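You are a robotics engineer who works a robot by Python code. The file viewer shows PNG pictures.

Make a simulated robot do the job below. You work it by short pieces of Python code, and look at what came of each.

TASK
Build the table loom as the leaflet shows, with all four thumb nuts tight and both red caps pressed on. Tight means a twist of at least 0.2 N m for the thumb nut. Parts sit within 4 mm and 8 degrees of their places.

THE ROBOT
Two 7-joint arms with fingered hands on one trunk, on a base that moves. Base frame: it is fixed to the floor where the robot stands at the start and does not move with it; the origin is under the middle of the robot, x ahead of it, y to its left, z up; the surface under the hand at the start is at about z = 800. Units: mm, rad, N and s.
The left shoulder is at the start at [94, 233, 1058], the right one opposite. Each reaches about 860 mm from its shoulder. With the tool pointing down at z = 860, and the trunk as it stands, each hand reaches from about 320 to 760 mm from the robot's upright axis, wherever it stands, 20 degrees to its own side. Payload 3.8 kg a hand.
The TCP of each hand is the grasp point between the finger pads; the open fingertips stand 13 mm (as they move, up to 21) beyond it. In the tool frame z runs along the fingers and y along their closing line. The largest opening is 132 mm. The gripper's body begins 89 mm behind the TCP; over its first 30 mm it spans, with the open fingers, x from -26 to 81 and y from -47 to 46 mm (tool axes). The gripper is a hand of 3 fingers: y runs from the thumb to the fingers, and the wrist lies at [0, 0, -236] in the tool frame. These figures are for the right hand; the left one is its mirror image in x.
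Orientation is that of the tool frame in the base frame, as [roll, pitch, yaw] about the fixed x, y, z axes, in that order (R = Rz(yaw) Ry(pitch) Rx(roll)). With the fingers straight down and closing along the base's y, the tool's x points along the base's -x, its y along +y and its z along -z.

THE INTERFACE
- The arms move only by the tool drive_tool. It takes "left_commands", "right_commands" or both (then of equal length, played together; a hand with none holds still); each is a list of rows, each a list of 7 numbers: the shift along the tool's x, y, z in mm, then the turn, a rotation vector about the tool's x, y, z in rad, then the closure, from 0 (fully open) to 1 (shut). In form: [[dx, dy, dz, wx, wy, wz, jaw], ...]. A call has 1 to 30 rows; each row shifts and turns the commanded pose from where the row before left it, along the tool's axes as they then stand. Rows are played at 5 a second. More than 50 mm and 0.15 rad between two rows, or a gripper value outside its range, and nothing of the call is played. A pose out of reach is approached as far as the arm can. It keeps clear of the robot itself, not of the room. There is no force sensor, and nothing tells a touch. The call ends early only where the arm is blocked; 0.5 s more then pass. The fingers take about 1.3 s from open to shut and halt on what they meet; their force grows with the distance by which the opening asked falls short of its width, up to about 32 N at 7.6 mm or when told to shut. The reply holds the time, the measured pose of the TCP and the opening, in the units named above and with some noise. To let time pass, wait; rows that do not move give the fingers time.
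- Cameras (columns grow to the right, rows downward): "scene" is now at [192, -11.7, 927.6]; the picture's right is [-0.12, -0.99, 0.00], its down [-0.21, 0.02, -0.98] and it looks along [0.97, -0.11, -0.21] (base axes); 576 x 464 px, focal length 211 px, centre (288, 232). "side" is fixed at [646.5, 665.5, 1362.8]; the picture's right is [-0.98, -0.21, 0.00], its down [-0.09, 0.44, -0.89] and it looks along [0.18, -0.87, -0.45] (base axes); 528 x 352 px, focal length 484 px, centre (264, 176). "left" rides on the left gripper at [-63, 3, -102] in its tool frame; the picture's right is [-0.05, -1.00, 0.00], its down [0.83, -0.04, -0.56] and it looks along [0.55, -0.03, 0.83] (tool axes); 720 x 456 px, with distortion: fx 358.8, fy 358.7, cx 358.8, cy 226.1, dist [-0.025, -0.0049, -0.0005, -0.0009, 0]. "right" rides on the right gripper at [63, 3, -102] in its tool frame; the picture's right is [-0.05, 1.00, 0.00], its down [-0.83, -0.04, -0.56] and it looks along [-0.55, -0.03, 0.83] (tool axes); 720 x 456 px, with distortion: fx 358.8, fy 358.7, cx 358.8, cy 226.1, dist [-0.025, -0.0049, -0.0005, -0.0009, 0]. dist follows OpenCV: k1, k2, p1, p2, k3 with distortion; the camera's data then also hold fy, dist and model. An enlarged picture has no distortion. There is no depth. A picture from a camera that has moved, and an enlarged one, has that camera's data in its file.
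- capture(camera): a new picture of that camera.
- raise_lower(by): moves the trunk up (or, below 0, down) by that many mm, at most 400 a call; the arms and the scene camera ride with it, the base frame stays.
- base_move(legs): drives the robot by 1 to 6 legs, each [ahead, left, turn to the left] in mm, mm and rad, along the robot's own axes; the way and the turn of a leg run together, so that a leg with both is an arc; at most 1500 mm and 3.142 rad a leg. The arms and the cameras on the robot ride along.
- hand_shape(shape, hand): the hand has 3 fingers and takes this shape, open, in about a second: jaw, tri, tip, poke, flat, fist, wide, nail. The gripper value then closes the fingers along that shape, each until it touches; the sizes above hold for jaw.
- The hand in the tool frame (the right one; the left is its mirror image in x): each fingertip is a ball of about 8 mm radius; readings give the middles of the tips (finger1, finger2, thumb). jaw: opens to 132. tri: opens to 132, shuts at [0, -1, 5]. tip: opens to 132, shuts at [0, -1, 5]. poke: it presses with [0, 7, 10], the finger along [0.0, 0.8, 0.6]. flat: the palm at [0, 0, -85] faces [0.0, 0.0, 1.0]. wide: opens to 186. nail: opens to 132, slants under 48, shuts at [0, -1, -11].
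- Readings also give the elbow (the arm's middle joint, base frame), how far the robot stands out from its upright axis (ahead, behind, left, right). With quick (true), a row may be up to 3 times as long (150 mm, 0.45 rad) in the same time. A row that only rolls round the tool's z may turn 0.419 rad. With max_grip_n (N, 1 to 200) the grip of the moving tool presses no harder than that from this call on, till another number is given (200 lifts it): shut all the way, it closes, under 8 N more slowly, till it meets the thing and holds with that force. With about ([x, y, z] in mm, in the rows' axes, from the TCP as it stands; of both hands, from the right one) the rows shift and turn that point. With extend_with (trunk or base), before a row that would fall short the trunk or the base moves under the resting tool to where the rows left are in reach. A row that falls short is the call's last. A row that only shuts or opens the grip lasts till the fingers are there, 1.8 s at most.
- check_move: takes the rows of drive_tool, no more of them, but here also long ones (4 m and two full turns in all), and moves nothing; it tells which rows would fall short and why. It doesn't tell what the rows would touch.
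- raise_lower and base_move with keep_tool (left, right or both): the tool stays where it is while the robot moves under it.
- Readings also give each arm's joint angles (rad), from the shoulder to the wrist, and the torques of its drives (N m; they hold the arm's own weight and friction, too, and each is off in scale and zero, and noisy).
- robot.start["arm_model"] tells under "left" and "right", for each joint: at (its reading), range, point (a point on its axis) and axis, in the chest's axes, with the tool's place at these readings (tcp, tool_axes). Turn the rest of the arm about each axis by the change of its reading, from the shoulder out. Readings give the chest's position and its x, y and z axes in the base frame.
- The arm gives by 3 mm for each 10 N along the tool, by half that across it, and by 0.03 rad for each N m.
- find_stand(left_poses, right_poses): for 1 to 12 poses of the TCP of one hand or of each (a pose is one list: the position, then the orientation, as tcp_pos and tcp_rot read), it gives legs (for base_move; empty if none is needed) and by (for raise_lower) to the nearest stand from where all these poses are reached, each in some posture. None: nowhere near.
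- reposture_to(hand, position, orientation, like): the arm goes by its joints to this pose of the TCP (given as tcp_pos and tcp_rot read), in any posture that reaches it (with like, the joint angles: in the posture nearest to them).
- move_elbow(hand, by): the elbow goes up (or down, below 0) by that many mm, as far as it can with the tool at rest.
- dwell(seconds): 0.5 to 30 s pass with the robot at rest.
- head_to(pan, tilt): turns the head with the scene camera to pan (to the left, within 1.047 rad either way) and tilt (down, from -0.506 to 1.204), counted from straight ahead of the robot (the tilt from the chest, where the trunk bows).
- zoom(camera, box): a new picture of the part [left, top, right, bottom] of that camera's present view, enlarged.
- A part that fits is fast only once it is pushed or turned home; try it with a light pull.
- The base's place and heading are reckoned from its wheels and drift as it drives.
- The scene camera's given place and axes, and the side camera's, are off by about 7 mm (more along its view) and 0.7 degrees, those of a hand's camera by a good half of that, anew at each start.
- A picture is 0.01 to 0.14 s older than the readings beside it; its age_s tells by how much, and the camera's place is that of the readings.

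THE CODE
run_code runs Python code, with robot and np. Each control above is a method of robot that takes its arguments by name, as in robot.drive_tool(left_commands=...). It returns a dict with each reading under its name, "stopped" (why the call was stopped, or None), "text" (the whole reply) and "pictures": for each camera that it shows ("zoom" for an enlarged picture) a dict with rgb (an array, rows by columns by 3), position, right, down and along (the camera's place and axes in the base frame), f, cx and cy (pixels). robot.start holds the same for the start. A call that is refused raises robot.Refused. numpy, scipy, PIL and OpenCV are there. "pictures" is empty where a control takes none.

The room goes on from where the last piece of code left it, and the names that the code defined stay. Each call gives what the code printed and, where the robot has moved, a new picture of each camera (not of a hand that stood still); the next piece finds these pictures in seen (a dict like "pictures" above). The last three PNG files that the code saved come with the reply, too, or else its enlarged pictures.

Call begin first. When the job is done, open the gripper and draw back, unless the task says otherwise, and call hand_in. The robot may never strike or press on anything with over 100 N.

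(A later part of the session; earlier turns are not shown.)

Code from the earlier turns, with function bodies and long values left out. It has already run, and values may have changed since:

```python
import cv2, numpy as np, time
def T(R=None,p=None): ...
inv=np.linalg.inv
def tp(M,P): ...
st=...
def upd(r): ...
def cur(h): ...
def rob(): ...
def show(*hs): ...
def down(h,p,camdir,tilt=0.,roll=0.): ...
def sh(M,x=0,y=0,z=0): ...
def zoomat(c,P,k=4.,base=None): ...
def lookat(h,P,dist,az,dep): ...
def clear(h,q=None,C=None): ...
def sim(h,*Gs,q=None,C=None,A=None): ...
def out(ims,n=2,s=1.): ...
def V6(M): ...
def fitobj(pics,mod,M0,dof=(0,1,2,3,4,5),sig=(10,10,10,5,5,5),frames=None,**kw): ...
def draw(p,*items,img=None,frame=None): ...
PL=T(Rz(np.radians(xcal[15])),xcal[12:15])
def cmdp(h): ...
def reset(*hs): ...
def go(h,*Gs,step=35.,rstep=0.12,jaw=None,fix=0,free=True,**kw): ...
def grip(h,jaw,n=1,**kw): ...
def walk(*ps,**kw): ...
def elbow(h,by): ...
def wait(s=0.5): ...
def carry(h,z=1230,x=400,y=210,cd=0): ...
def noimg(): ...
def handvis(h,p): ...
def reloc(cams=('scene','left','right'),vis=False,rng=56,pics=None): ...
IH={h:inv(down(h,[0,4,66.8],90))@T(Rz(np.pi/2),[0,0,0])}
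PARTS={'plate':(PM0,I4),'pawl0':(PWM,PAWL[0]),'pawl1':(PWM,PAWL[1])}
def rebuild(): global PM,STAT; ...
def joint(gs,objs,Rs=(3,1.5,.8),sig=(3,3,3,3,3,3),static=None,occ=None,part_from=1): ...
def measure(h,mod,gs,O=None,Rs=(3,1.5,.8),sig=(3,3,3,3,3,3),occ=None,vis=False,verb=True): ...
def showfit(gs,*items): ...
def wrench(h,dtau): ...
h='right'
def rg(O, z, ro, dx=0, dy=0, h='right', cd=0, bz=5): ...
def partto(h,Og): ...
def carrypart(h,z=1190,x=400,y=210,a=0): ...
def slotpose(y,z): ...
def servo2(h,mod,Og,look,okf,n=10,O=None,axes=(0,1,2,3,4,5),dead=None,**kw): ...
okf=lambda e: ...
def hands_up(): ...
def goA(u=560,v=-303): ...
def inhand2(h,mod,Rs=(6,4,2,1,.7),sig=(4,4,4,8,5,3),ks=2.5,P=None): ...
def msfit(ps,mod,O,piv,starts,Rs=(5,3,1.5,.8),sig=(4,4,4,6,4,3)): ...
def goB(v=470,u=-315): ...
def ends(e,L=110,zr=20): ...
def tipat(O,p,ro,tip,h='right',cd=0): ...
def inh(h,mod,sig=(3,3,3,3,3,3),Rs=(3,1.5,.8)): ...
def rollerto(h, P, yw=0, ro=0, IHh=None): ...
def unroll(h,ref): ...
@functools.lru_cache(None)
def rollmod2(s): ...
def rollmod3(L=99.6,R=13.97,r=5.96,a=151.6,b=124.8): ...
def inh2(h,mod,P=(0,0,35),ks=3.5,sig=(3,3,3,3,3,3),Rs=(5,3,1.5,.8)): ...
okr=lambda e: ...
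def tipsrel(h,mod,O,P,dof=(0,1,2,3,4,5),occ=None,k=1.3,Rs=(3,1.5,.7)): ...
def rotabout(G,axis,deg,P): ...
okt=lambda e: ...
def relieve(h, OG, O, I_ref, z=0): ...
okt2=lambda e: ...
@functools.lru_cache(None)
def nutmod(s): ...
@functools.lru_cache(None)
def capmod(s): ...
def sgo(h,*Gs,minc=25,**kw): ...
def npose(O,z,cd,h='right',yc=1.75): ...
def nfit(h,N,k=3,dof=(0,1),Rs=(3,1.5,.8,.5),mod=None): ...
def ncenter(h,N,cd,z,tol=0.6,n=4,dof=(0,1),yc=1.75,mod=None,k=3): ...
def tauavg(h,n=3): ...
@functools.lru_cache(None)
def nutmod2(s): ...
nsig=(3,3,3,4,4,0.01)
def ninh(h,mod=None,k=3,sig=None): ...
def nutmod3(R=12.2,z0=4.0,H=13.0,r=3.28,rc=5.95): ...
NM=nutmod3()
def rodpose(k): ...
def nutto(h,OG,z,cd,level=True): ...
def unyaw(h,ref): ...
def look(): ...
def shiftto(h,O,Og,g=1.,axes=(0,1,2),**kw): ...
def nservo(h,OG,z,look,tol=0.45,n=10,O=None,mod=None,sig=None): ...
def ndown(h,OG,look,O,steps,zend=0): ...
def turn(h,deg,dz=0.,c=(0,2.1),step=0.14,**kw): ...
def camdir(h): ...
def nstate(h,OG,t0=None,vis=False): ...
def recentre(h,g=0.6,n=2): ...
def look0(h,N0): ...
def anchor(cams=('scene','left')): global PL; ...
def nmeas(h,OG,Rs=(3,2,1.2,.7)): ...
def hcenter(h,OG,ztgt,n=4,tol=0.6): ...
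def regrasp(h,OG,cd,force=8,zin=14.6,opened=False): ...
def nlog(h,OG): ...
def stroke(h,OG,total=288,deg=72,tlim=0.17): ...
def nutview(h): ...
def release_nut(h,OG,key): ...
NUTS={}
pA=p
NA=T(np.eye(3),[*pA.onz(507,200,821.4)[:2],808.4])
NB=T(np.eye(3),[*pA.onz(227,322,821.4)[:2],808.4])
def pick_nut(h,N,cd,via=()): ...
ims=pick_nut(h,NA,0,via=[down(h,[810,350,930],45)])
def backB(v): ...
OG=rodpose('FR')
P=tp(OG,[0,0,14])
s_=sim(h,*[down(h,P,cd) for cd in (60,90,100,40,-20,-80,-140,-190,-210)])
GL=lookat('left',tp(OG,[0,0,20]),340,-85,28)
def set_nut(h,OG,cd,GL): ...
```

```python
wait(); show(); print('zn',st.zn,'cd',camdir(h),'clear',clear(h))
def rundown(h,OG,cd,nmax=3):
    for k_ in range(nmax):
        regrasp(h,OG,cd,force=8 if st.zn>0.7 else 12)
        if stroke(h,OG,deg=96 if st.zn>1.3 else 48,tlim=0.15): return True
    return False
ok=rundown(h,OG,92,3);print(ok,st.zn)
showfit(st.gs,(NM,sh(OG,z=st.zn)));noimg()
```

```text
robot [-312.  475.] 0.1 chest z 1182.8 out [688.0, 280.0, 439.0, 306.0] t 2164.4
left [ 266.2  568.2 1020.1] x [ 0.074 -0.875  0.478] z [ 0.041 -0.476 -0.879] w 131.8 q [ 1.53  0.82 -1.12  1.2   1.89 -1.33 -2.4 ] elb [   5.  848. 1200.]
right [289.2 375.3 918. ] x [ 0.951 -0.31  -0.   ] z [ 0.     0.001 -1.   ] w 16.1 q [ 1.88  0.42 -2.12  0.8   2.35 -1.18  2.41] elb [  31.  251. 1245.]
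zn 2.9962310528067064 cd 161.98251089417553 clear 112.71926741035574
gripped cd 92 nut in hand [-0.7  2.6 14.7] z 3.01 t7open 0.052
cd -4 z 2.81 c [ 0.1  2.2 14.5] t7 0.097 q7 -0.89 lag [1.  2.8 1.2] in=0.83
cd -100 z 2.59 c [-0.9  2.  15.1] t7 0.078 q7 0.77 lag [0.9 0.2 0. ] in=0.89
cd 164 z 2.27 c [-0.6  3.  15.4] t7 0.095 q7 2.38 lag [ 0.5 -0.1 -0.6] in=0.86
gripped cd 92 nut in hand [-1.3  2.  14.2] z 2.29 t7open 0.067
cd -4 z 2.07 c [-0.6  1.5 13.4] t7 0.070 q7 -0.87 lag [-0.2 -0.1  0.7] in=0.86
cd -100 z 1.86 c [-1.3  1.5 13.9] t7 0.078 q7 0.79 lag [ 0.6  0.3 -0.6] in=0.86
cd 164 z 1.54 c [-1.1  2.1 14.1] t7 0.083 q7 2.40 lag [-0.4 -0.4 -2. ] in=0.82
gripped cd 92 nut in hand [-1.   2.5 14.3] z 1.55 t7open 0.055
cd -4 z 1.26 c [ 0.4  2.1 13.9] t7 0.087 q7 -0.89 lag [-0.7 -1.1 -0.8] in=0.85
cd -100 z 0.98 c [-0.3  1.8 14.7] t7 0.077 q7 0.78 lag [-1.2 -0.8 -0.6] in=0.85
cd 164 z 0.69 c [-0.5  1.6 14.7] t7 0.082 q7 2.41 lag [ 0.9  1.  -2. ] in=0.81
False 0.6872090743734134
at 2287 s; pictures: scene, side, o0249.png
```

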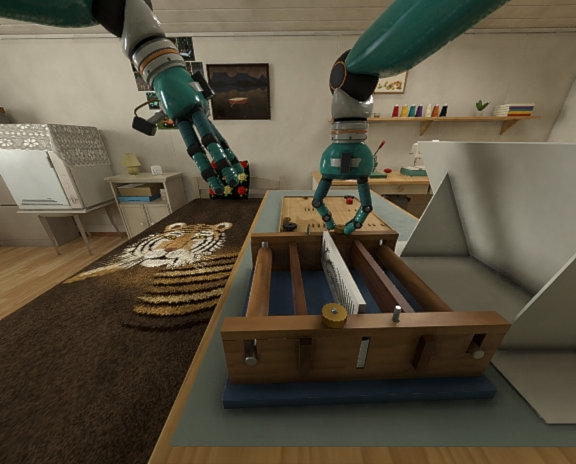

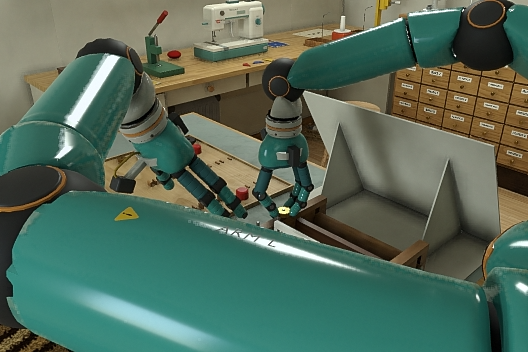

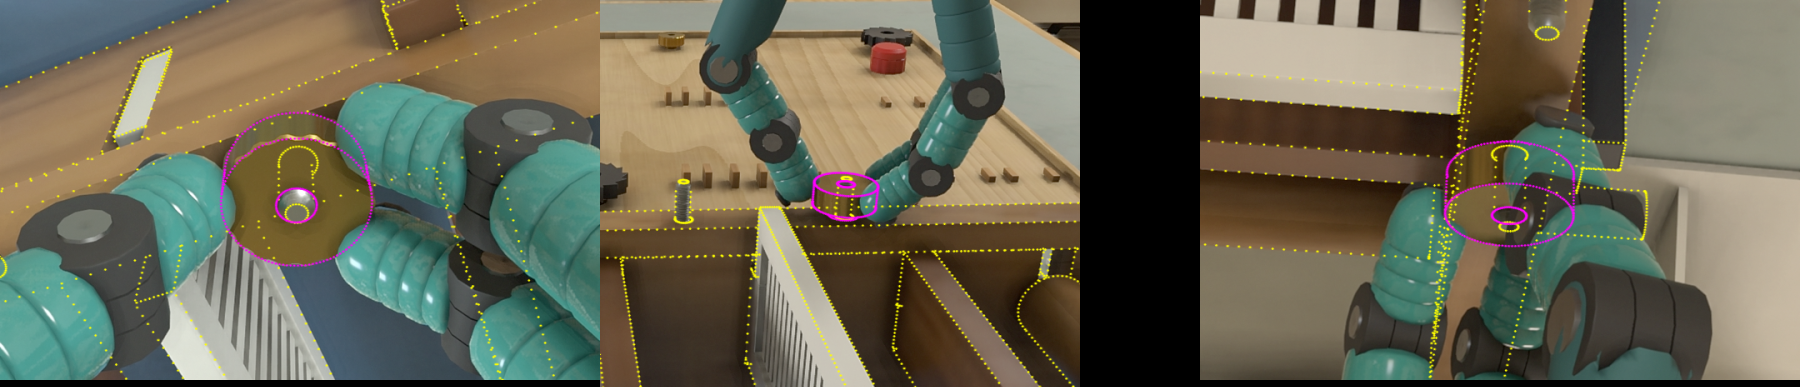

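```python
def nut_full(h,OG,cd,total=288,nmax=7,target=0.37):
    # keeps turning from a fresh grip until the net torque reaches the target
    seated=False
    for k_ in range(nmax):
        regrasp(h,OG,cd,force=20 if seated else (8 if st.zn>0.9 else 12));done=0;base=0.075
        while done<total-1:
            d=min(12 if seated else (96 if st.zn>0.9 else 48 if st.zn>0.3 else 32),total-done)
            turn(h,d,0 if (seated or st.zn<0) else -d/360,c=st.c);done+=d;t=nlog(h,OG)
            if t-base>=target: return True
            if t>0.15 and not seated:
                seated=True;grip(h,1.0,max_grip_n=20);wait()
            if not seated: recentre(h,n=1,g=0.5)
            if st.zn<-1.2: raise Exception('nut too low')
    return False
ok=nut_full(h,OG,92,nmax=3);print(ok,st.zn)
out([nutview(h)],1);noimg()
```

```text
gripped cd 92 nut in hand [-0.9  2.3 14.4] z 0.72 t7open 0.060
cd 44 z 0.48 c [-0.4  2.8 14. ] t7 0.092 q7 -1.71 lag [ 0.2 -0.3 -0.4] in=0.81
cd -4 z 0.45 c [-0.1  2.6 13.7] t7 0.085 q7 -0.88 lag [ 0.8  0.7 -0.5] in=0.81
cd -52 z 0.37 c [-0.3  2.5 14.2] t7 0.097 q7 -0.05 lag [-0.2  0.4 -0.3] in=0.92
cd -100 z 0.16 c [-0.5  2.1 14.8] t7 0.088 q7 0.78 lag [-0.6 -0.   0.3] in=0.79
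cd -132 z 0.14 c [-0.6  1.7 14.7] t7 0.097 q7 1.32 lag [ 0.9 -0.5  0. ] in=0.87
cd -164 z 0.02 c [-0.4  1.7 14.5] t7 0.067 q7 1.86 lag [-1.1  0.4  0.1] in=0.81
cd 164 z -0.06 c [-0.2  2.3 14.8] t7 0.092 q7 2.41 lag [-1.1  0.2 -0.6] in=0.91
gripped cd 92 nut in hand [-1.7  2.3 15. ] z -0.06 t7open 0.055
cd 60 z -0.16 c [-1.2  2.4 15.1] t7 0.075 q7 -1.99 lag [ 0.4  0.7 -1. ] in=0.77
cd 28 z -0.21 c [-0.9  3.1 14.4] t7 0.163 q7 -1.44 lag [ 1.4 -1.1  1. ] in=0.75
cd 16 z -0.20 c [-1.1  3.  14.3] t7 0.163 q7 -1.23 lag [ 1.3 -1.4  1.2] in=0.80
cd 4 z -0.12 c [-0.8  2.9 14.1] t7 0.172 q7 -1.00 lag [1.6 0.  0.3] in=0.84
cd -8 z -0.05 c [-0.8  2.9 14.2] t7 0.195 q7 -0.80 lag [ 1.6 -0.3  0.1] in=0.85
cd -20 z -0.05 c [-1.   2.9 14.1] t7 0.210 q7 -0.59 lag [ 1.2 -0.6  0.7] in=0.88
cd -32 z -0.06 c [-1.2  2.9 14.5] t7 0.235 q7 -0.39 lag [-0.3 -1.4 -0.1] in=0.81
cd -44 z -0.07 c [-1.5  2.7 14.7] t7 0.258 q7 -0.18 lag [ 1.1 -1.1  0.3] in=0.94
cd -56 z -0.07 c [-1.6  2.8 14.7] t7 0.275 q7 0.03 lag [ 0.7 -2.1 -0.1] in=0.87
cd -68 z -0.13 c [-1.9  2.6 15.2] t7 0.302 q7 0.22 lag [ 0.5 -2.  -0.3] in=0.89
cd -80 z -0.20 c [-1.9  2.6 15. ] t7 0.348 q7 0.44 lag [ 0.9 -2.4  0.3] in=0.89
cd -92 z -0.18 c [-3.2  2.7 14.8] t7 0.220 q7 0.65 lag [ 1.9 -2.   0.5] in=0.82
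cd -104 z -0.19 c [-5.1  2.5 15.9] t7 0.223 q7 0.85 lag [ 3.3 -1.6 -0.5] in=0.80
cd -116 z -0.03 c [-4.7  0.7 20.8] t7 0.080 q7 1.06 lag [ 2.   0.  -6.4] in=0.75
cd -128 z -0.07 c [-3.7  1.3 21.2] t7 0.197 q7 1.25 lag [ 2.3 -0.1 -5.8] in=0.78
cd -140 z -0.17 c [-1.1  2.  21.3] t7 0.212 q7 1.47 lag [-0.7  0.2 -7.7] in=0.65
cd -152 z -0.12 c [ 1.   2.7 20.9] t7 0.100 q7 1.67 lag [-3.6 -1.  -6.8] in=0.80
cd -164 z -0.13 c [ 2.4  3.6 20.3] t7 0.163 q7 1.87 lag [-3.3 -2.5 -3.8] in=0.73
cd -176 z -0.08 c [ 4.1  4.4 20.3] t7 0.162 q7 2.07 lag [-6.5 -2.2 -4.5] in=0.76
cd 172 z -0.14 c [ 4.2  5.  20.1] t7 0.175 q7 2.27 lag [-5.7 -3.3 -4.7] in=0.75
cd 164 z -0.11 c [ 4.3  5.  19.9] t7 0.177 q7 2.40 lag [-5.9 -2.4 -4.5] in=0.77
gripped cd 92 nut in hand [-0.6  2.6 14.2] z -0.35 t7open 0.058
cd 80 z -0.25 c [-2.6  2.7 14.4] t7 0.120 q7 -2.34 lag [0.9 0.8 0.6] in=0.86
cd 68 z -0.21 c [-3.1  2.6 14.3] t7 0.235 q7 -2.14 lag [ 2.   1.6 -0.6] in=0.84
cd 56 z -0.33 c [-2.7  3.3 14.3] t7 0.272 q7 -1.93 lag [ 2.3  1.3 -0.7] in=0.76
cd 44 z -0.29 c [-3.6  3.6 14.4] t7 0.247 q7 -1.71 lag [ 2.4  1.  -0.4] in=0.74
cd 32 z -0.28 c [-4.4  3.8 13.7] t7 0.287 q7 -1.51 lag [ 4.6  1.  -0.3] in=0.78
cd 20 z -0.07 c [-4.7  4.2 13.7] t7 0.408 q7 -1.29 lag [ 5.1  0.1 -0.2] in=0.73
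cd 8 z -0.29 c [-4.8  4.  13.6] t7 0.450 q7 -1.10 lag [ 4.9 -0.9  0.3] in=0.72
True -0.2907547746850696
at 2498 s; pictures: scene, right, side, o0251.png
```

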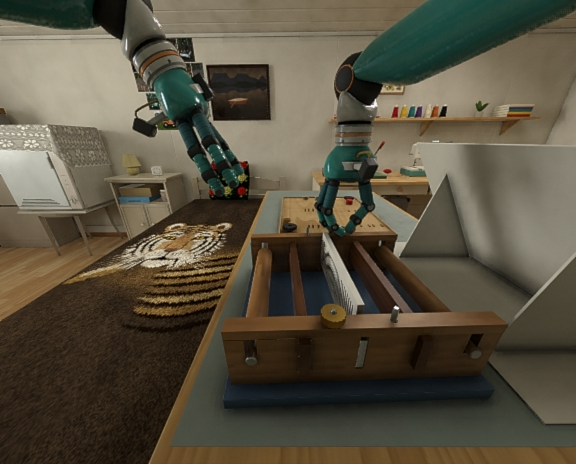

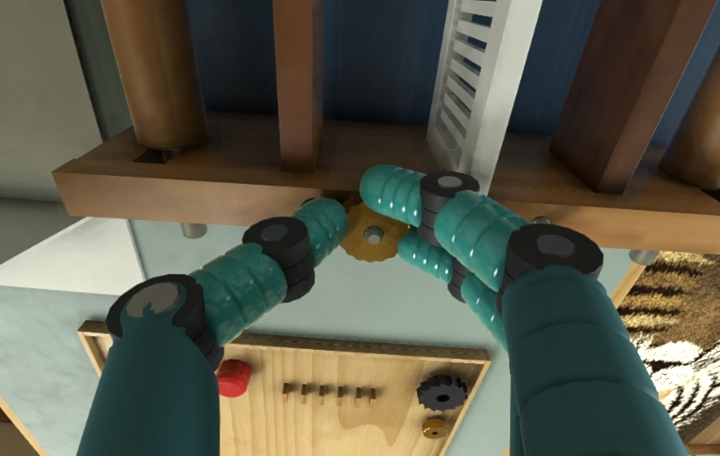

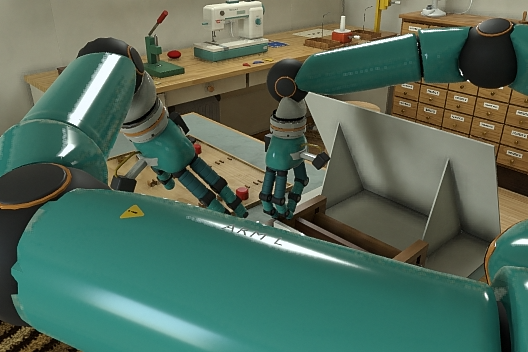

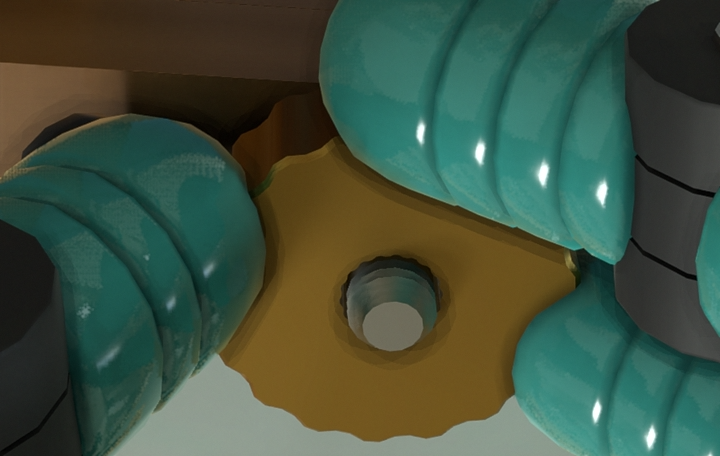

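```python
turn(h,-4,0,c=st.c);grip(h,0.79);wait();reset(h);go(h,sh(cmdp(h),z=14),free=False,step=5);wait()
anchor();anchor();OG=rodpose('FR');st.zn=-0.2
On,c,z=nmeas(h,OG);print(z,c.round(1),st.q,st.qs,st.cx.round(2));print(V6(PL).round(1));showfit(st.gs,(NM,On))
def knurl(h,On):
    # phase of the nut's scallops (deg, modulo one scallop) in the table frame, from the hand camera
    p=zoomat(h,tp(On,[0,0,13]),4);M=fitobj([p],NM,On,dof=(0,1),Rs=(1.5,.8),verb=False)
    th=np.radians(np.arange(0,360,1.0));rr_=np.arange(11.0,13.3,0.05);g=p.rgb.astype(np.float32)
    P=np.stack([np.outer(np.cos(th),rr_),np.outer(np.sin(th),rr_),np.full((360,len(rr_)),13.)],-1).reshape(-1,3)
    uv=p.proj(P+M[:3,3]).astype(np.float32).reshape(360,len(rr_),2);im=cv2.remap(g,uv[...,0],uv[...,1],cv2.INTER_LINEAR)
    return im,p,M
im,p,M=knurl(h,On);out([cv2.resize(im.transpose(1,0,2).astype(np.uint8),None,fx=4,fy=6),p.rgb],1);noimg()
```

```text
anchor [ 1.52 -0.45 -0.25] n=1519 med=0.39 in=0.43
anchor [-0.   -0.04 -0.01] n=1504 med=0.38 in=0.43
-0.19311144889718435 [-0.1  3.8 28.4] (189, 0.14837695430184164, 0.8465608465608465) (2323, 0.21035615908249655, 0.6211795092552733) [[-1.25 -0.83  0.45  0.07  0.07 -0.07]
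 [-0.08  0.27  0.12  0.05  0.02  0.02]
 [-0.77  1.62  0.24 -0.05  0.03  0.01]]
[177.5 401.6 819.4  -0.    0.    1.5]
at 2502 s; pictures: scene, right, side, o0253.png, o0254.png
```

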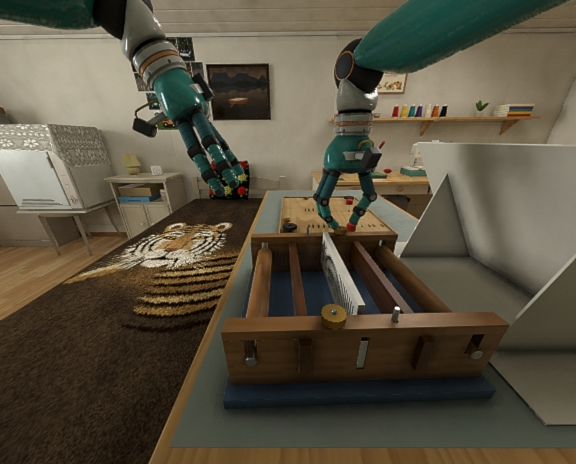

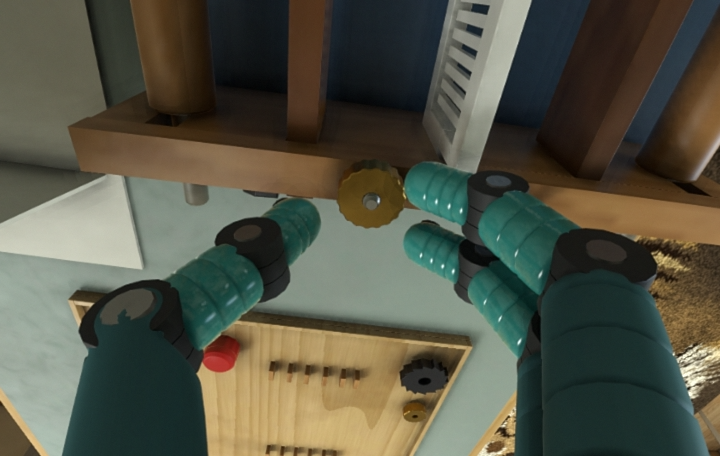

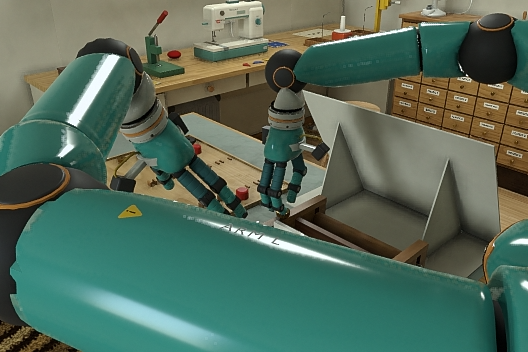

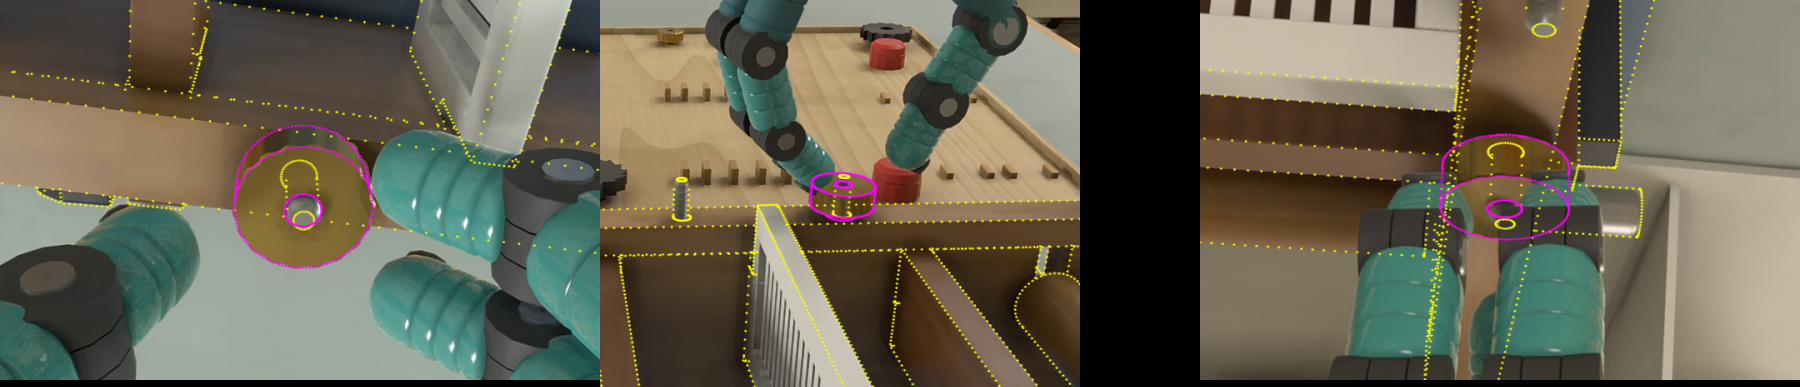

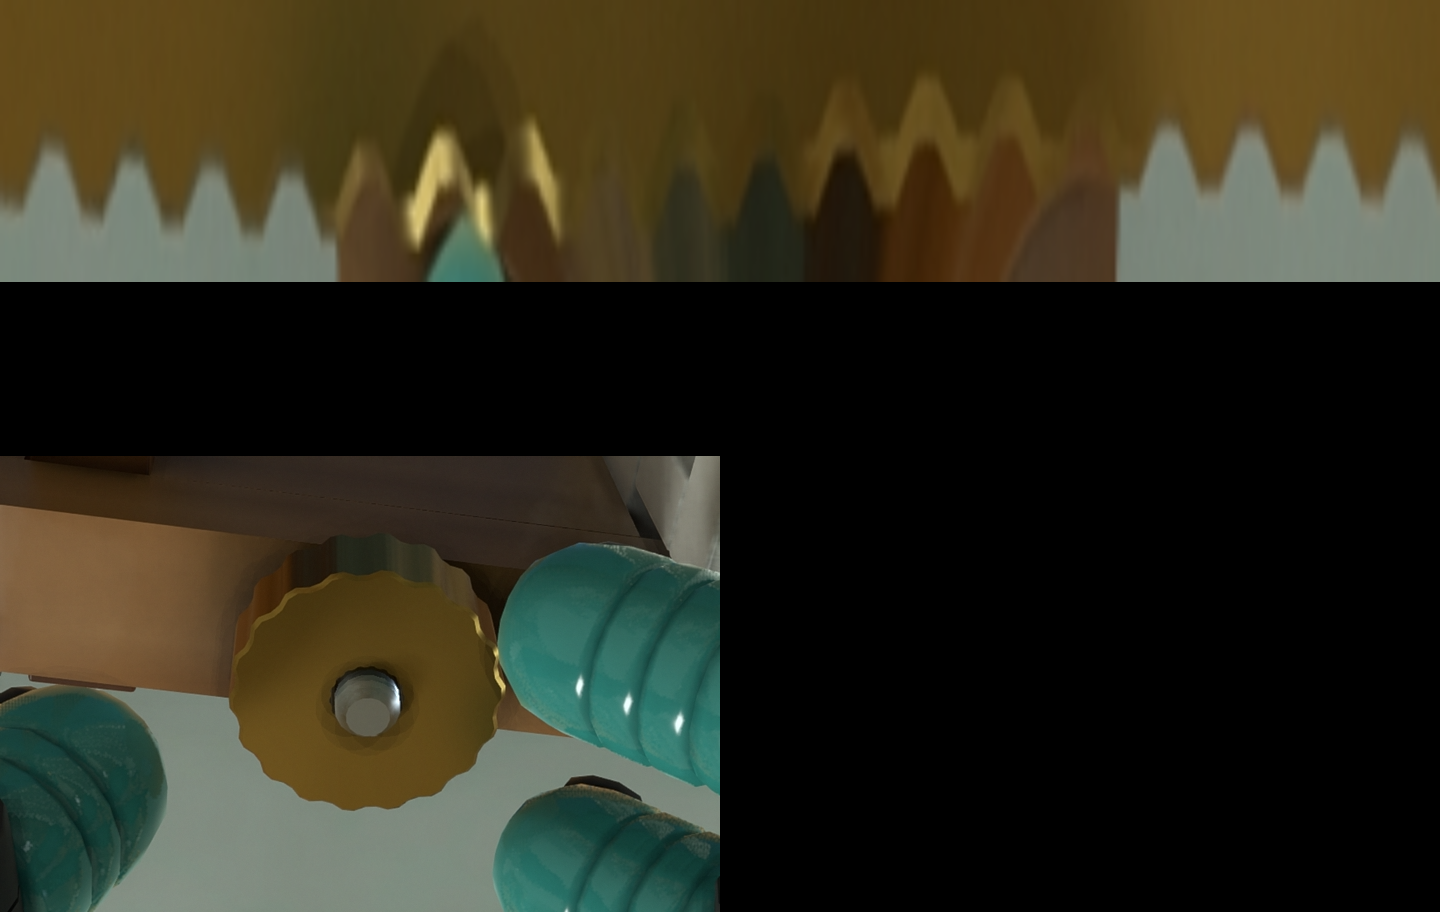

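```python
def kphase(h,On):
    im,p,M=knurl(h,On);rr_=np.arange(11.0,13.3,0.05);b=im[:,(rr_>11.85)&(rr_<12.55)];ref=im[:,(rr_>11.0)&(rr_<11.4)].mean(1,keepdims=True)
    teal=((im[...,1]>im[...,0]*1.25)&(im[...,1]>40)).any(1);teal=np.convolve(np.r_[teal[-6:],teal,teal[:6]],np.ones(13),'valid')>0
    f=np.linalg.norm(b-ref,axis=2).mean(1);k=np.ones(20)/20;lp=np.convolve(np.r_[f[-10:],f,f[:9]],k,'valid');g=(f-lp)/(lp+8)*(~teal)
    z=(g*np.exp(-18j*np.radians(np.arange(360)))).sum();return (-np.degrees(np.angle(z))/18)%20,abs(z)
def regrasp2(h,OG,cd,force,zin=13.9,x0=-0.2):
    reset(h);d=(cd-camdir(h)+180)%360-180
    q7=st.r[h+'_joint angles'][6]
    if q7-np.radians(d)>2.9: d+=360
    if q7-np.radians(d)<-2.9: d-=360
    turn(h,-d,0)
    go(h,down(h,tp(OG,[0,0,st.zn+zin+11]),cd)@T(np.eye(3),[0,-2.1,0]))
    hcenter(h,OG,zin+10,n=2,tol=1);go(h,sh(cmdp(h),z=-8),free=False,step=4)
    for i in range(8):
        wait();On,c,z=nmeas(h,OG);d=np.array([c[0]-x0,c[1]-2.4,c[2]-zin])
        if st.q[2]<0.55: raise Exception('poor fit')
        if abs(d[0])<0.5 and abs(d[1])<0.8 and abs(d[2])<0.65 or i==7: break
        go(h,cmdp(h)@T(np.eye(3),d*(1 if np.abs(d).max()>2 else 0.65)),free=False,step=4)
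    st.t7open=tauavg(h,2)[6];ph=kphase(h,On)
    grip(h,1.0,max_grip_n=force);wait();On,c,z=nmeas(h,OG);st.c=(0.0,c[1]-0.3);st.c0=c.copy()
    print('gripped cd %.0f'%camdir(h),c.round(1),'t7open %.3f knurl %.1f (%.0f)'%(st.t7open,*ph))
def tighten(h,OG,step=5,n=14,target=0.37):
    for i in range(n):
        turn(h,step,0,c=st.c);t=tauavg(h,2)[6];On,c,z=nmeas(h,OG);ph=kphase(h,On)
        print('cd %.0f c'%camdir(h),c.round(1),'t7 %.3f knurl %.1f (%.0f)'%(t,*ph),'lag',(inv(cmdp(h))@cur(h))[:3,3].round(1))
        if c[0]<-2.6 or c[2]>15.6: print('grip drifting');return False
        if t-0.07>=target: return True
    return False
regrasp2(h,OG,-20,28)
ok=tighten(h,OG);print(ok);out([nutview(h)],1);noimg()
```

```text
gripped cd -20 [ 0.7  2.8 13.4] t7open 0.052 knurl 11.9 (92)
cd -25 c [ 0.2  2.5 13.5] t7 0.075 knurl 12.0 (36) lag [ 1.  -0.9 -0.8]
cd -30 c [-0.3  2.  13.3] t7 0.075 knurl 11.9 (34) lag [ 1.5 -0.2 -0.6]
cd -35 c [-0.9  2.  13.6] t7 0.108 knurl 11.8 (32) lag [ 1.9 -0.  -0.1]
cd -40 c [-0.9  2.1 13.5] t7 0.200 knurl 11.6 (44) lag [ 2.  -0.4 -0. ]
cd -45 c [-1.   2.4 13.3] t7 0.270 knurl 11.5 (32) lag [ 2.  -1.5  0.4]
cd -50 c [-1.4  2.2 13.5] t7 0.373 knurl 10.3 (20) lag [ 2.1 -1.4  0.4]
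cd -55 c [-1.5  2.3 13.5] t7 0.428 knurl 8.0 (49) lag [ 1.4 -0.2 -0.7]
cd -60 c [-1.7  2.6 13.7] t7 0.403 knurl 4.2 (43) lag [ 1.5 -0.5 -0.7]
cd -65 c [-1.7  2.5 13.6] t7 0.453 knurl 19.7 (27) lag [ 1.3 -0.5 -0.7]
True
at 2545 s; pictures: scene, right, side, o0256.png
```

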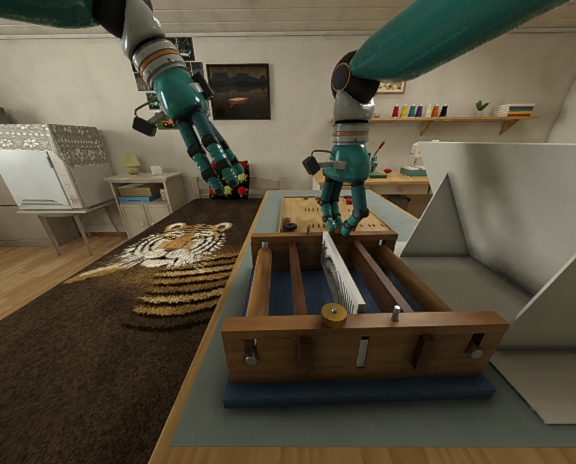

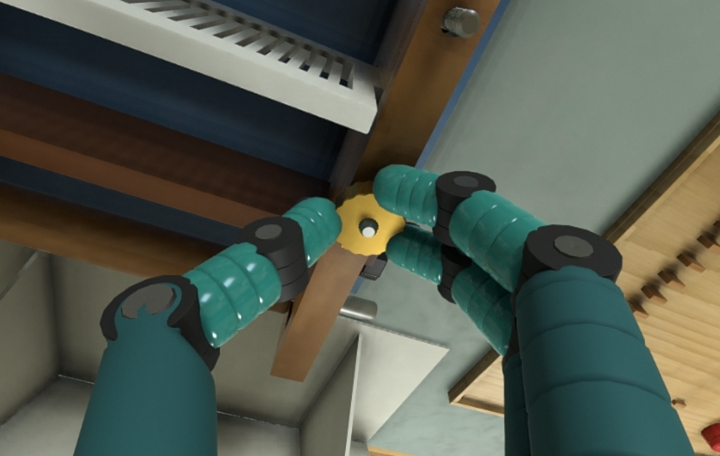

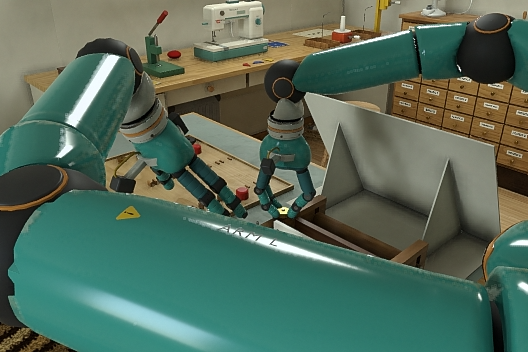

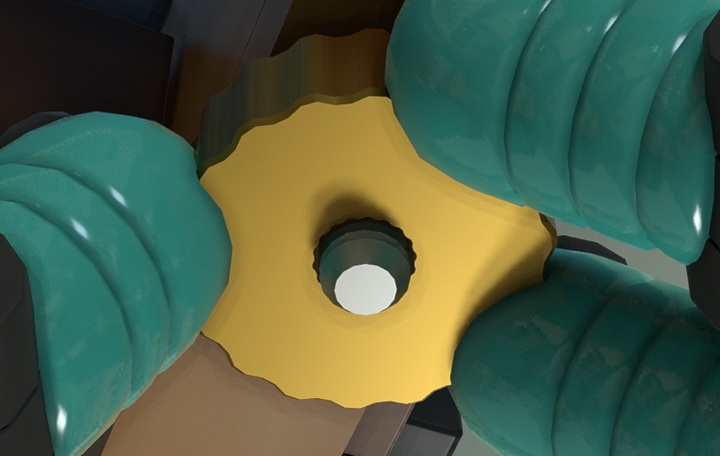

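```python
def release_nut(h,OG,key):
    t1=tauavg(h,2)[6];turn(h,-12,0,c=st.c);t3=tauavg(h,1)[6];grip(h,0.79);wait();t2=tauavg(h,2)[6]
    reset(h);go(h,sh(cmdp(h),z=16),free=False,step=5);wait();On,c,z=nmeas(h,OG)
    print('held %.3f eased %.3f open %.3f z %.2f'%(t1,t3,t2,z),st.q,'knurl %.1f (%.0f)'%kphase(h,On));NUTS[key]=(t1,t2,z)
    PARTS['nut'+key]=(NM,inv(PL)@On);rebuild()
    go(h,sh(cmdp(h),z=90),step=20);reset(h)
    q7=st.r[h+'_joint angles'][6]
    if q7>0.9: turn(h,-np.degrees(q7),0)
    elif q7<-1.6: turn(h,np.degrees(-0.6-q7),0)
release_nut(h,OG,'FR')
go('left',sh(cmdp('left'),z=80,y=40))
goA(790,-330)
walk((790,-305,120));r=upd(robot.head_to(pan=-0.5,tilt=0.4));reloc(rng=16);show()
ims=pick_nut(h,NB,45,via=[down(h,[820,220,1200],90),down(h,[890,380,950],60)])
out(ims,2);noimg()
```

```text
held 0.455 eased 0.000 open 0.062 z -0.17 (220, 0.10717781141653414, 0.8454545454545455) knurl 1.2 (85)
reloc dx 13.0 dy -21.3 da -1.75 n=699 med=1.40 in=0.15 peak 2.04
robot [ 792. -394.] 92.6 chest z 1182.9 out [450.0, 280.0, 500.0, 500.0] t 2591.5
left [ 569.2   -5.  1229.8] x [-0.046  0.999  0.005] z [ 0.004  0.005 -1.   ] w 131.8 q [ 2.09  1.23 -1.29  1.68  2.1  -1.87 -0.57] elb [ 355. -186. 1364.]
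right [ 985.5   13.2 1232.3] x [ 0.04  -0.999 -0.002] z [-0.002  0.002 -1.   ] w 27.8 q [ 2.23  1.24 -1.5   1.68  2.17 -1.8  -0.62] elb [1212. -163. 1386.]
reloc dx -0.8 dy 2.2 da -0.00 n=596 med=0.97 in=0.25 peak 1.31
robot [ 796. -334.] 90.3 chest z 1183.4 out [449.0, 280.0, 500.0, 500.0] t 2593.1
left [ 584.2   64.6 1231.8] x [-0.004  1.     0.008] z [ 0.007  0.008 -1.   ] w 131.8 q [ 2.09  1.23 -1.29  1.68  2.1  -1.87 -0.57] elb [ 360. -107. 1364.]
right [1001.9   65.5 1233.5] x [-0.    -1.    -0.004] z [-0.002  0.004 -1.   ] w 27.8 q [ 2.23  1.24 -1.49  1.68  2.17 -1.8  -0.62] elb [1216. -119. 1390.]
reloc dx 0.9 dy -1.1 da -0.10 n=543 med=1.11 in=0.18 peak 1.32
robot [ 785. -302.] 119.8 chest z 1183.5 out [450.0, 280.0, 500.0, 500.0] t 2596.4
left [ 406.8  -59.2 1230.9] x [-0.5    0.866  0.004] z [ 0.002  0.006 -1.   ] w 131.8 q [ 2.09  1.23 -1.29  1.68  2.11 -1.87 -0.57] elb [ 301. -319. 1364.]
right [ 770.2  147.8 1235.1] x [ 0.495 -0.869 -0.001] z [-0.002  0.    -1.   ] w 27.8 q [ 2.23  1.24 -1.49  1.68  2.17 -1.8  -0.62] elb [1052.   94. 1386.]
[897.5 395.3 808.4] (92, 0.14768637600072484, 0.7391304347826086)
  part in hand [-0.43  0.97 29.98] n=89 med=0.12 in=0.82
  part in hand [ 0.23  1.01 20.37] n=92 med=0.11 in=0.83
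  part in hand [-1.88  1.29 14.44] n=91 med=0.11 in=0.85
  part in hand [ 0.13  1.25 15.37] n=92 med=0.13 in=0.86
force [-0.3  0.1  0.1]
in hand [ 1.23  1.82 12.84] [ 0.001 -0.004 -1.   ] w 16.2 n=61 med=0.08 in=0.90
at 2613 s; pictures: scene, right, left, side, o0258.png, o0259.png
```

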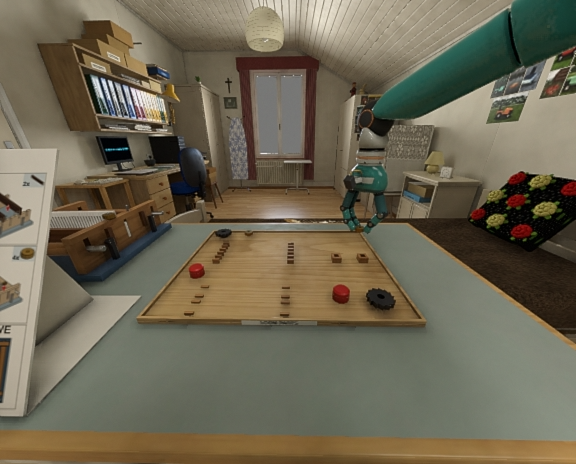

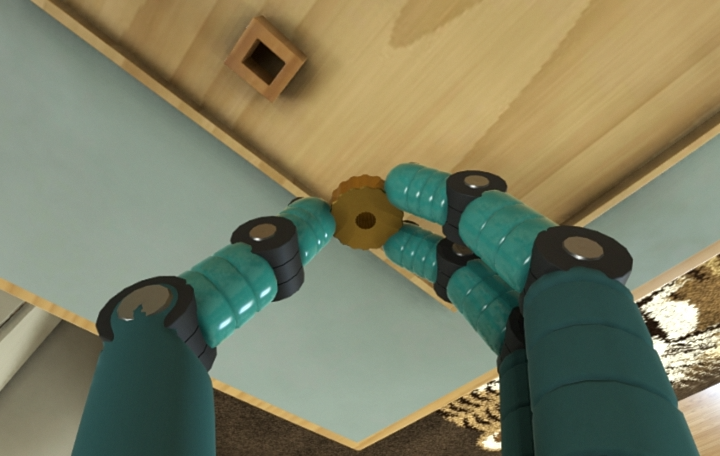

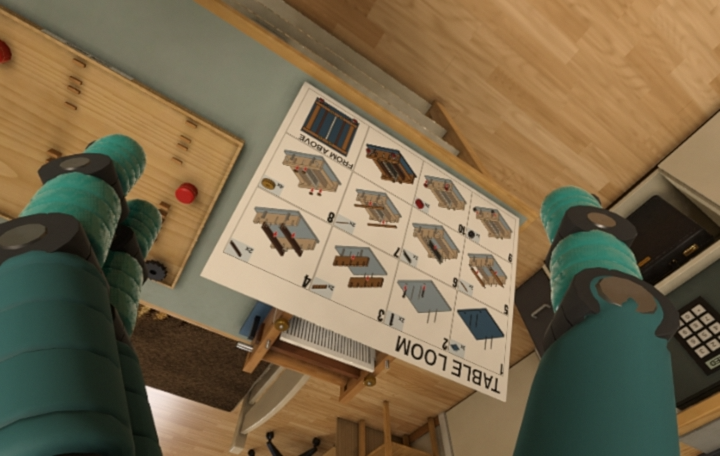

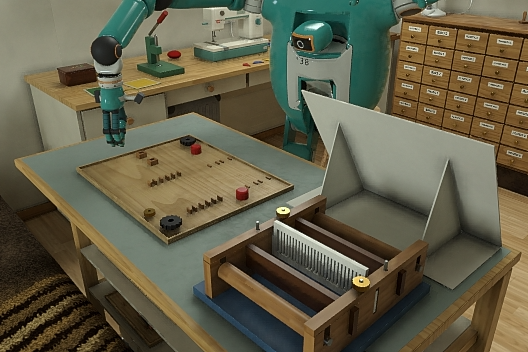

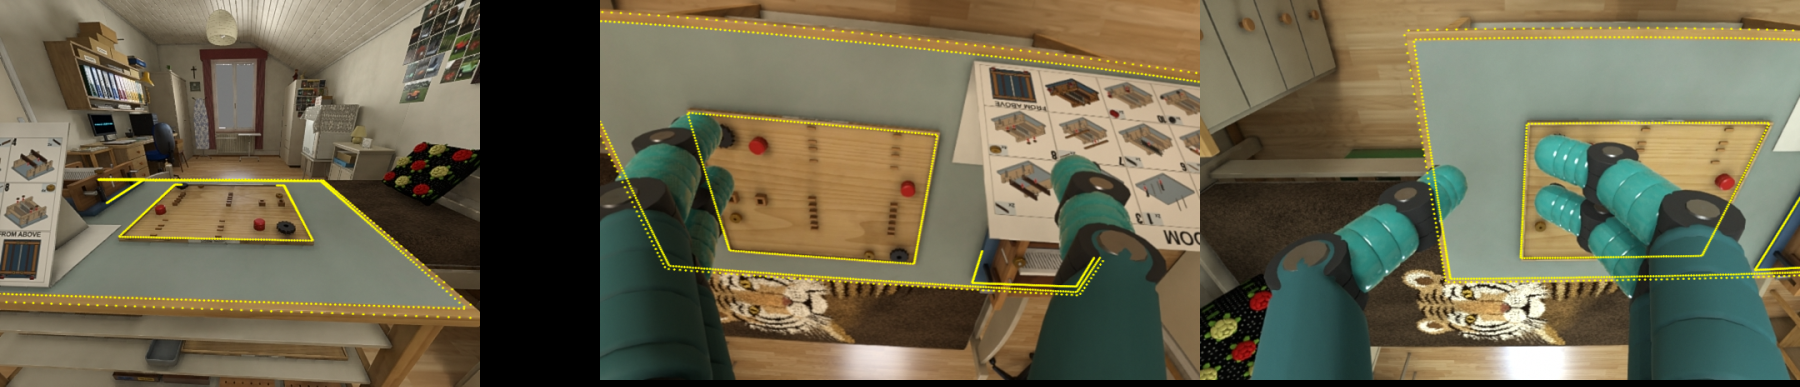

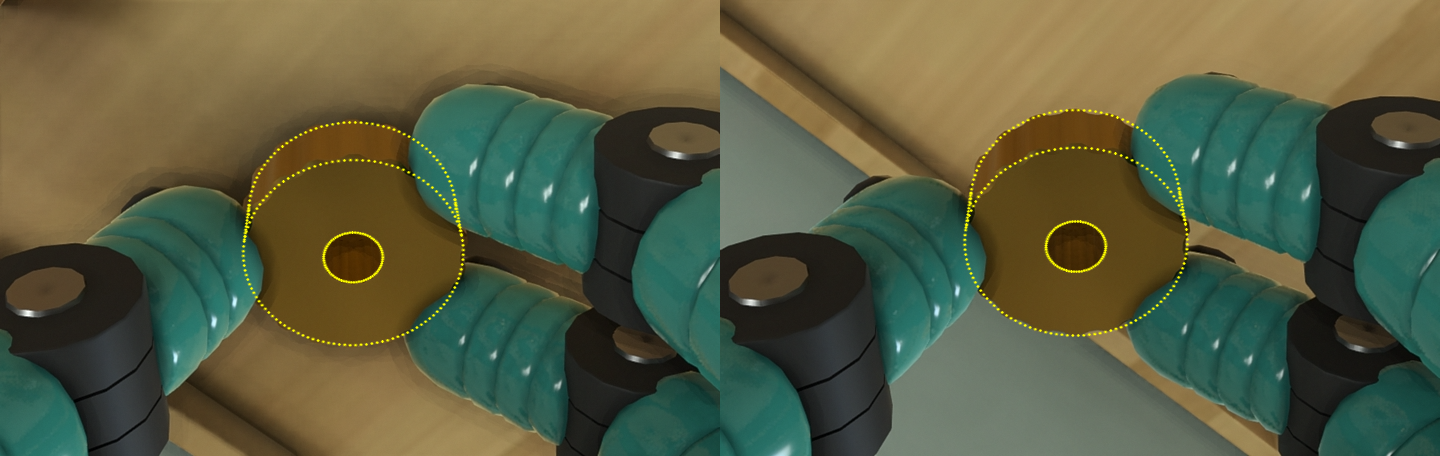

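```python
backB(455)
OG=rodpose('NR')
sgo(h,down(h,[80,380,1130],20),nutto(h,OG,110,45,False))
P=tp(OG,[0,0,14]);s_=sim(h,*[down(h,P,cd) for cd in (60,90,122,60,0,-60,-120,-166)])
print([(round(float(x[0])),x[1],round(float(x[2][6]),2)) for x in s_])
GL=lookat('left',tp(OG,[0,0,20]),340,-100,30);print(GL[:3,3].round(0),sim('left',sh(GL,z=120,y=40),GL))
O=set_nut(h,OG,90,GL)
if st.zn<4.5:
    go(h,sh(cmdp(h),z=2),free=False);wait();On,c,z=nmeas(h,OG);st.c=(c[0]+0.8,c[1]-0.3);print(c,z,recentre(h))
    ok=stroke(h,OG,total=252,deg=84)
noimg()
```

```text
reloc dx -31.3 dy -11.3 da 0.24 n=767 med=1.58 in=0.11 peak 1.54
robot [-410.  477.] -0.7 chest z 1183.2 out [453.0, 280.0, 501.0, 498.0] t 2645.1
left [  -1.8  680.6 1229.3] x [ 1.    -0.013  0.003] z [ 0.003 -0.006 -1.   ] w 131.8 q [ 2.09  1.23 -1.29  1.69  2.11 -1.87 -0.56] elb [-172.  905. 1360.]
right [  -6.6  266.5 1227.8] x [-1.     0.015  0.005] z [-0.005 -0.002 -1.   ] w 15.4 q [ 2.23  1.24 -1.5   1.68  2.17 -1.79 -0.61] elb [-193.   49. 1386.]
reloc dx 0.6 dy -0.1 da -0.04 n=675 med=1.23 in=0.16 peak 1.23
robot [-308.  454.] 0.3 chest z 1183.4 out [451.0, 280.0, 500.0, 498.0] t 2646.8
left [  87.9  664.2 1231. ] x [1.    0.    0.006] z [ 0.006 -0.006 -1.   ] w 131.8 q [ 2.09  1.23 -1.29  1.69  2.11 -1.87 -0.56] elb [ -85.  885. 1360.]
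right [  88.5  249.6 1228.9] x [-1.     0.     0.003] z [-0.003 -0.001 -1.   ] w 15.4 q [ 2.23  1.24 -1.5   1.69  2.17 -1.79 -0.61] elb [ -93.   27. 1386.]
in hand [ 1.05  1.82 12.29] [ 0.01  -0.009 -1.   ] w 15.4 n=61 med=0.08 in=0.84
[(0, 77, -1.15), (0, 76, -1.68), (0, 74, -2.23), (0, 75, -1.15), (0, 77, -0.11), (0, 80, 0.94), (0, 82, 1.98), (0, 86, 2.78)]
[  95.  558. 1028.] [(np.float64(0.0), 391, array([ 1.63,  1.26, -0.99,  1.81,  2.17, -1.51, -2.3 ])), (np.float64(0.1), 345, array([ 1.46,  1.16, -1.1 ,  1.93,  1.95, -1.26, -2.25]))]
[ 2.8  -1.26 27.4  -0.76 -0.21  0.  ] [-0.    1.63 13.92] [-0.007  0.006 -1.   ] (137, 0.10700006924142536, 0.8978102189781022) (2439, 0.2500426866057928, 0.5571955719557196)
  e [ 2.8  -1.26 27.4  -0.76 -0.21] in=0.90
  e [ 0.03  0.51 17.55 -0.51 -0.4 ] in=0.84
  e [-0.15 -0.15 15.96  1.83 -1.01] IH [-0.5  1.7 13.5] F [ 0.2 -0.1 -0.1] in=0.86
  e [-0.2  -0.22 14.77  1.11 -1.26] IH [-0.4  1.8 13.7] F [ 0.3  0.1 -0.1] in=0.86
  e [ 0.46 -0.36 11.23 -0.58 -1.76] IH [-0.4  1.2 14.7] F [ 0.3 -0.2 -0.1] in=0.86
  e [-0.23 -1.97  8.63  1.31 -1.71] IH [ 1.1  1.6 15.6] F [-0.1  0.1  0.8] in=0.66
  e [-0.53 -1.67  8.29  4.81 -0.68] IH [ 0.8  2.4 15.8] F [ 0.  -0.7  5.2] in=0.54
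  contact
at 2678 s; pictures: scene, right, left, side, o0261.png, o0262.png
```

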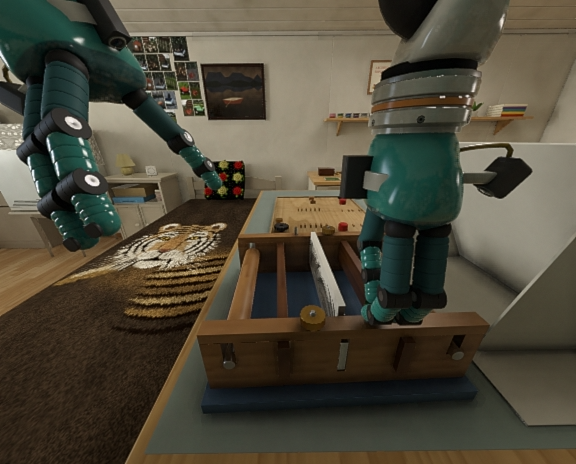

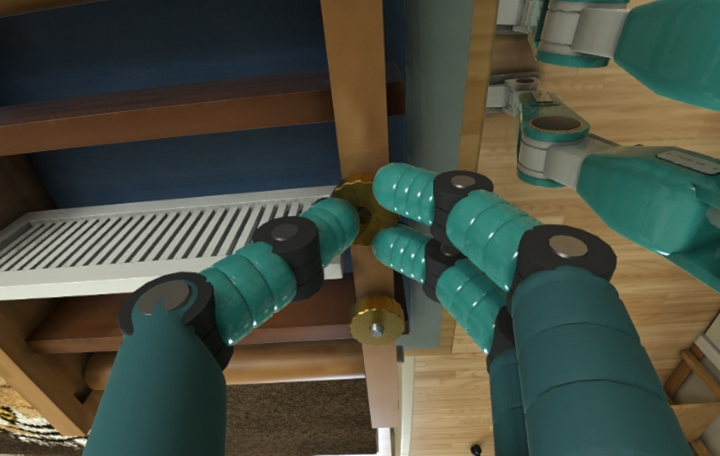

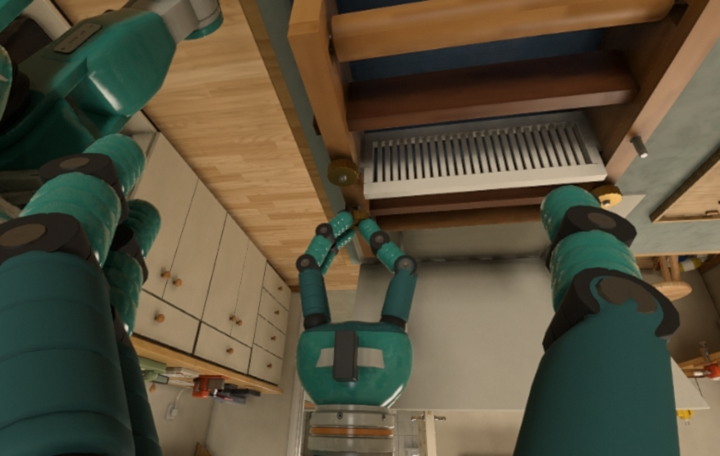

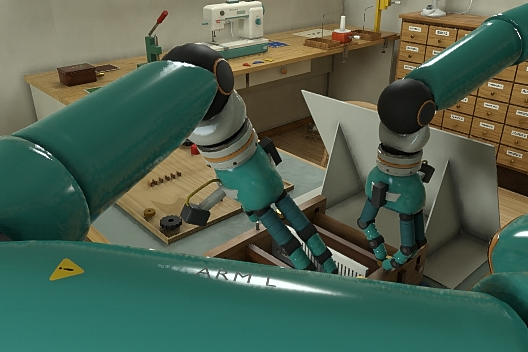

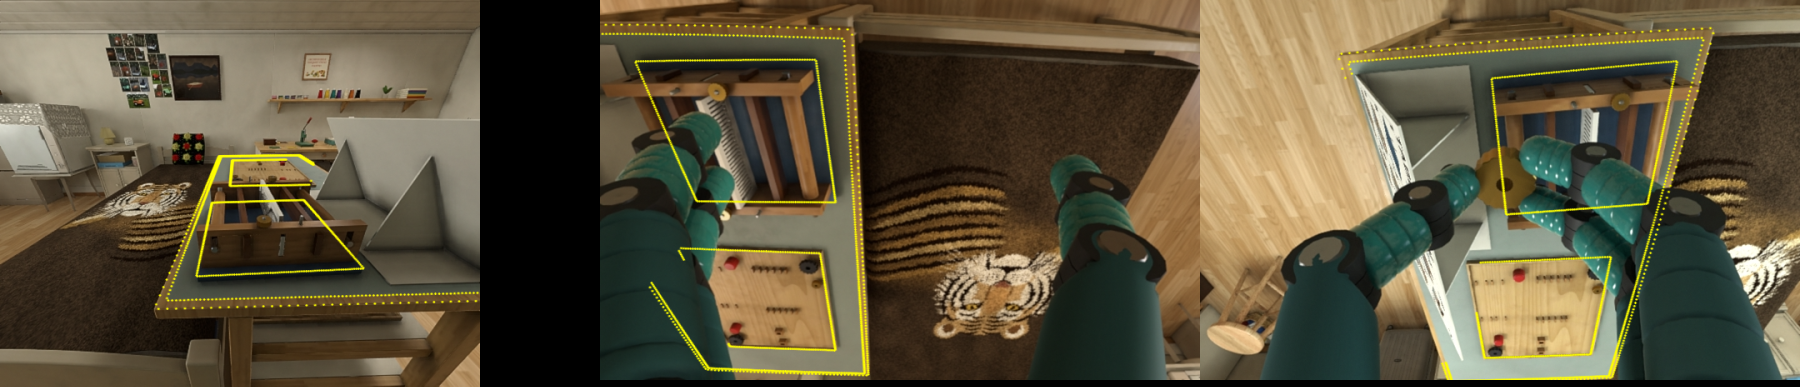

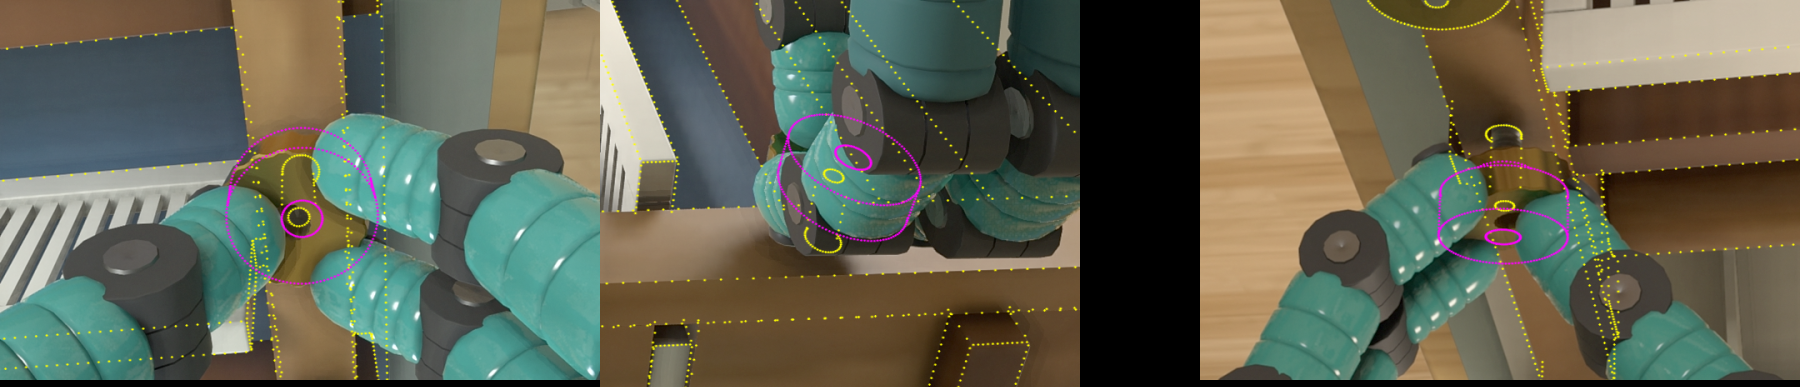

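```python
go(h,sh(cmdp(h),z=4),free=False);grip(h,0.79);wait();reset(h);go(h,sh(cmdp(h),z=8),free=False,step=5);wait()
anchor();OG=rodpose('NR');st.zn=3.7
N0=sh(OG,z=3.7);st.gs=look0(h,N0);On=joint(st.gs,[(NM,N0,(1,1,2,3,3,.01))],Rs=(3,2,1.2,.7))[0];print(V6(inv(OG)@On).round(2),st.q,st.qs)
showfit(st.gs,(NM,On));noimg()
```

```text
anchor [-0.56  0.79  0.51] n=1652 med=0.53 in=0.35
[-0.12  0.01  3.7   0.49 -0.09  0.  ] (224, 0.1244053850021934, 0.7857142857142857) (2385, 0.23233829166140768, 0.5870020964360587)
at 2681 s; pictures: scene, right, side, o0264.png
```

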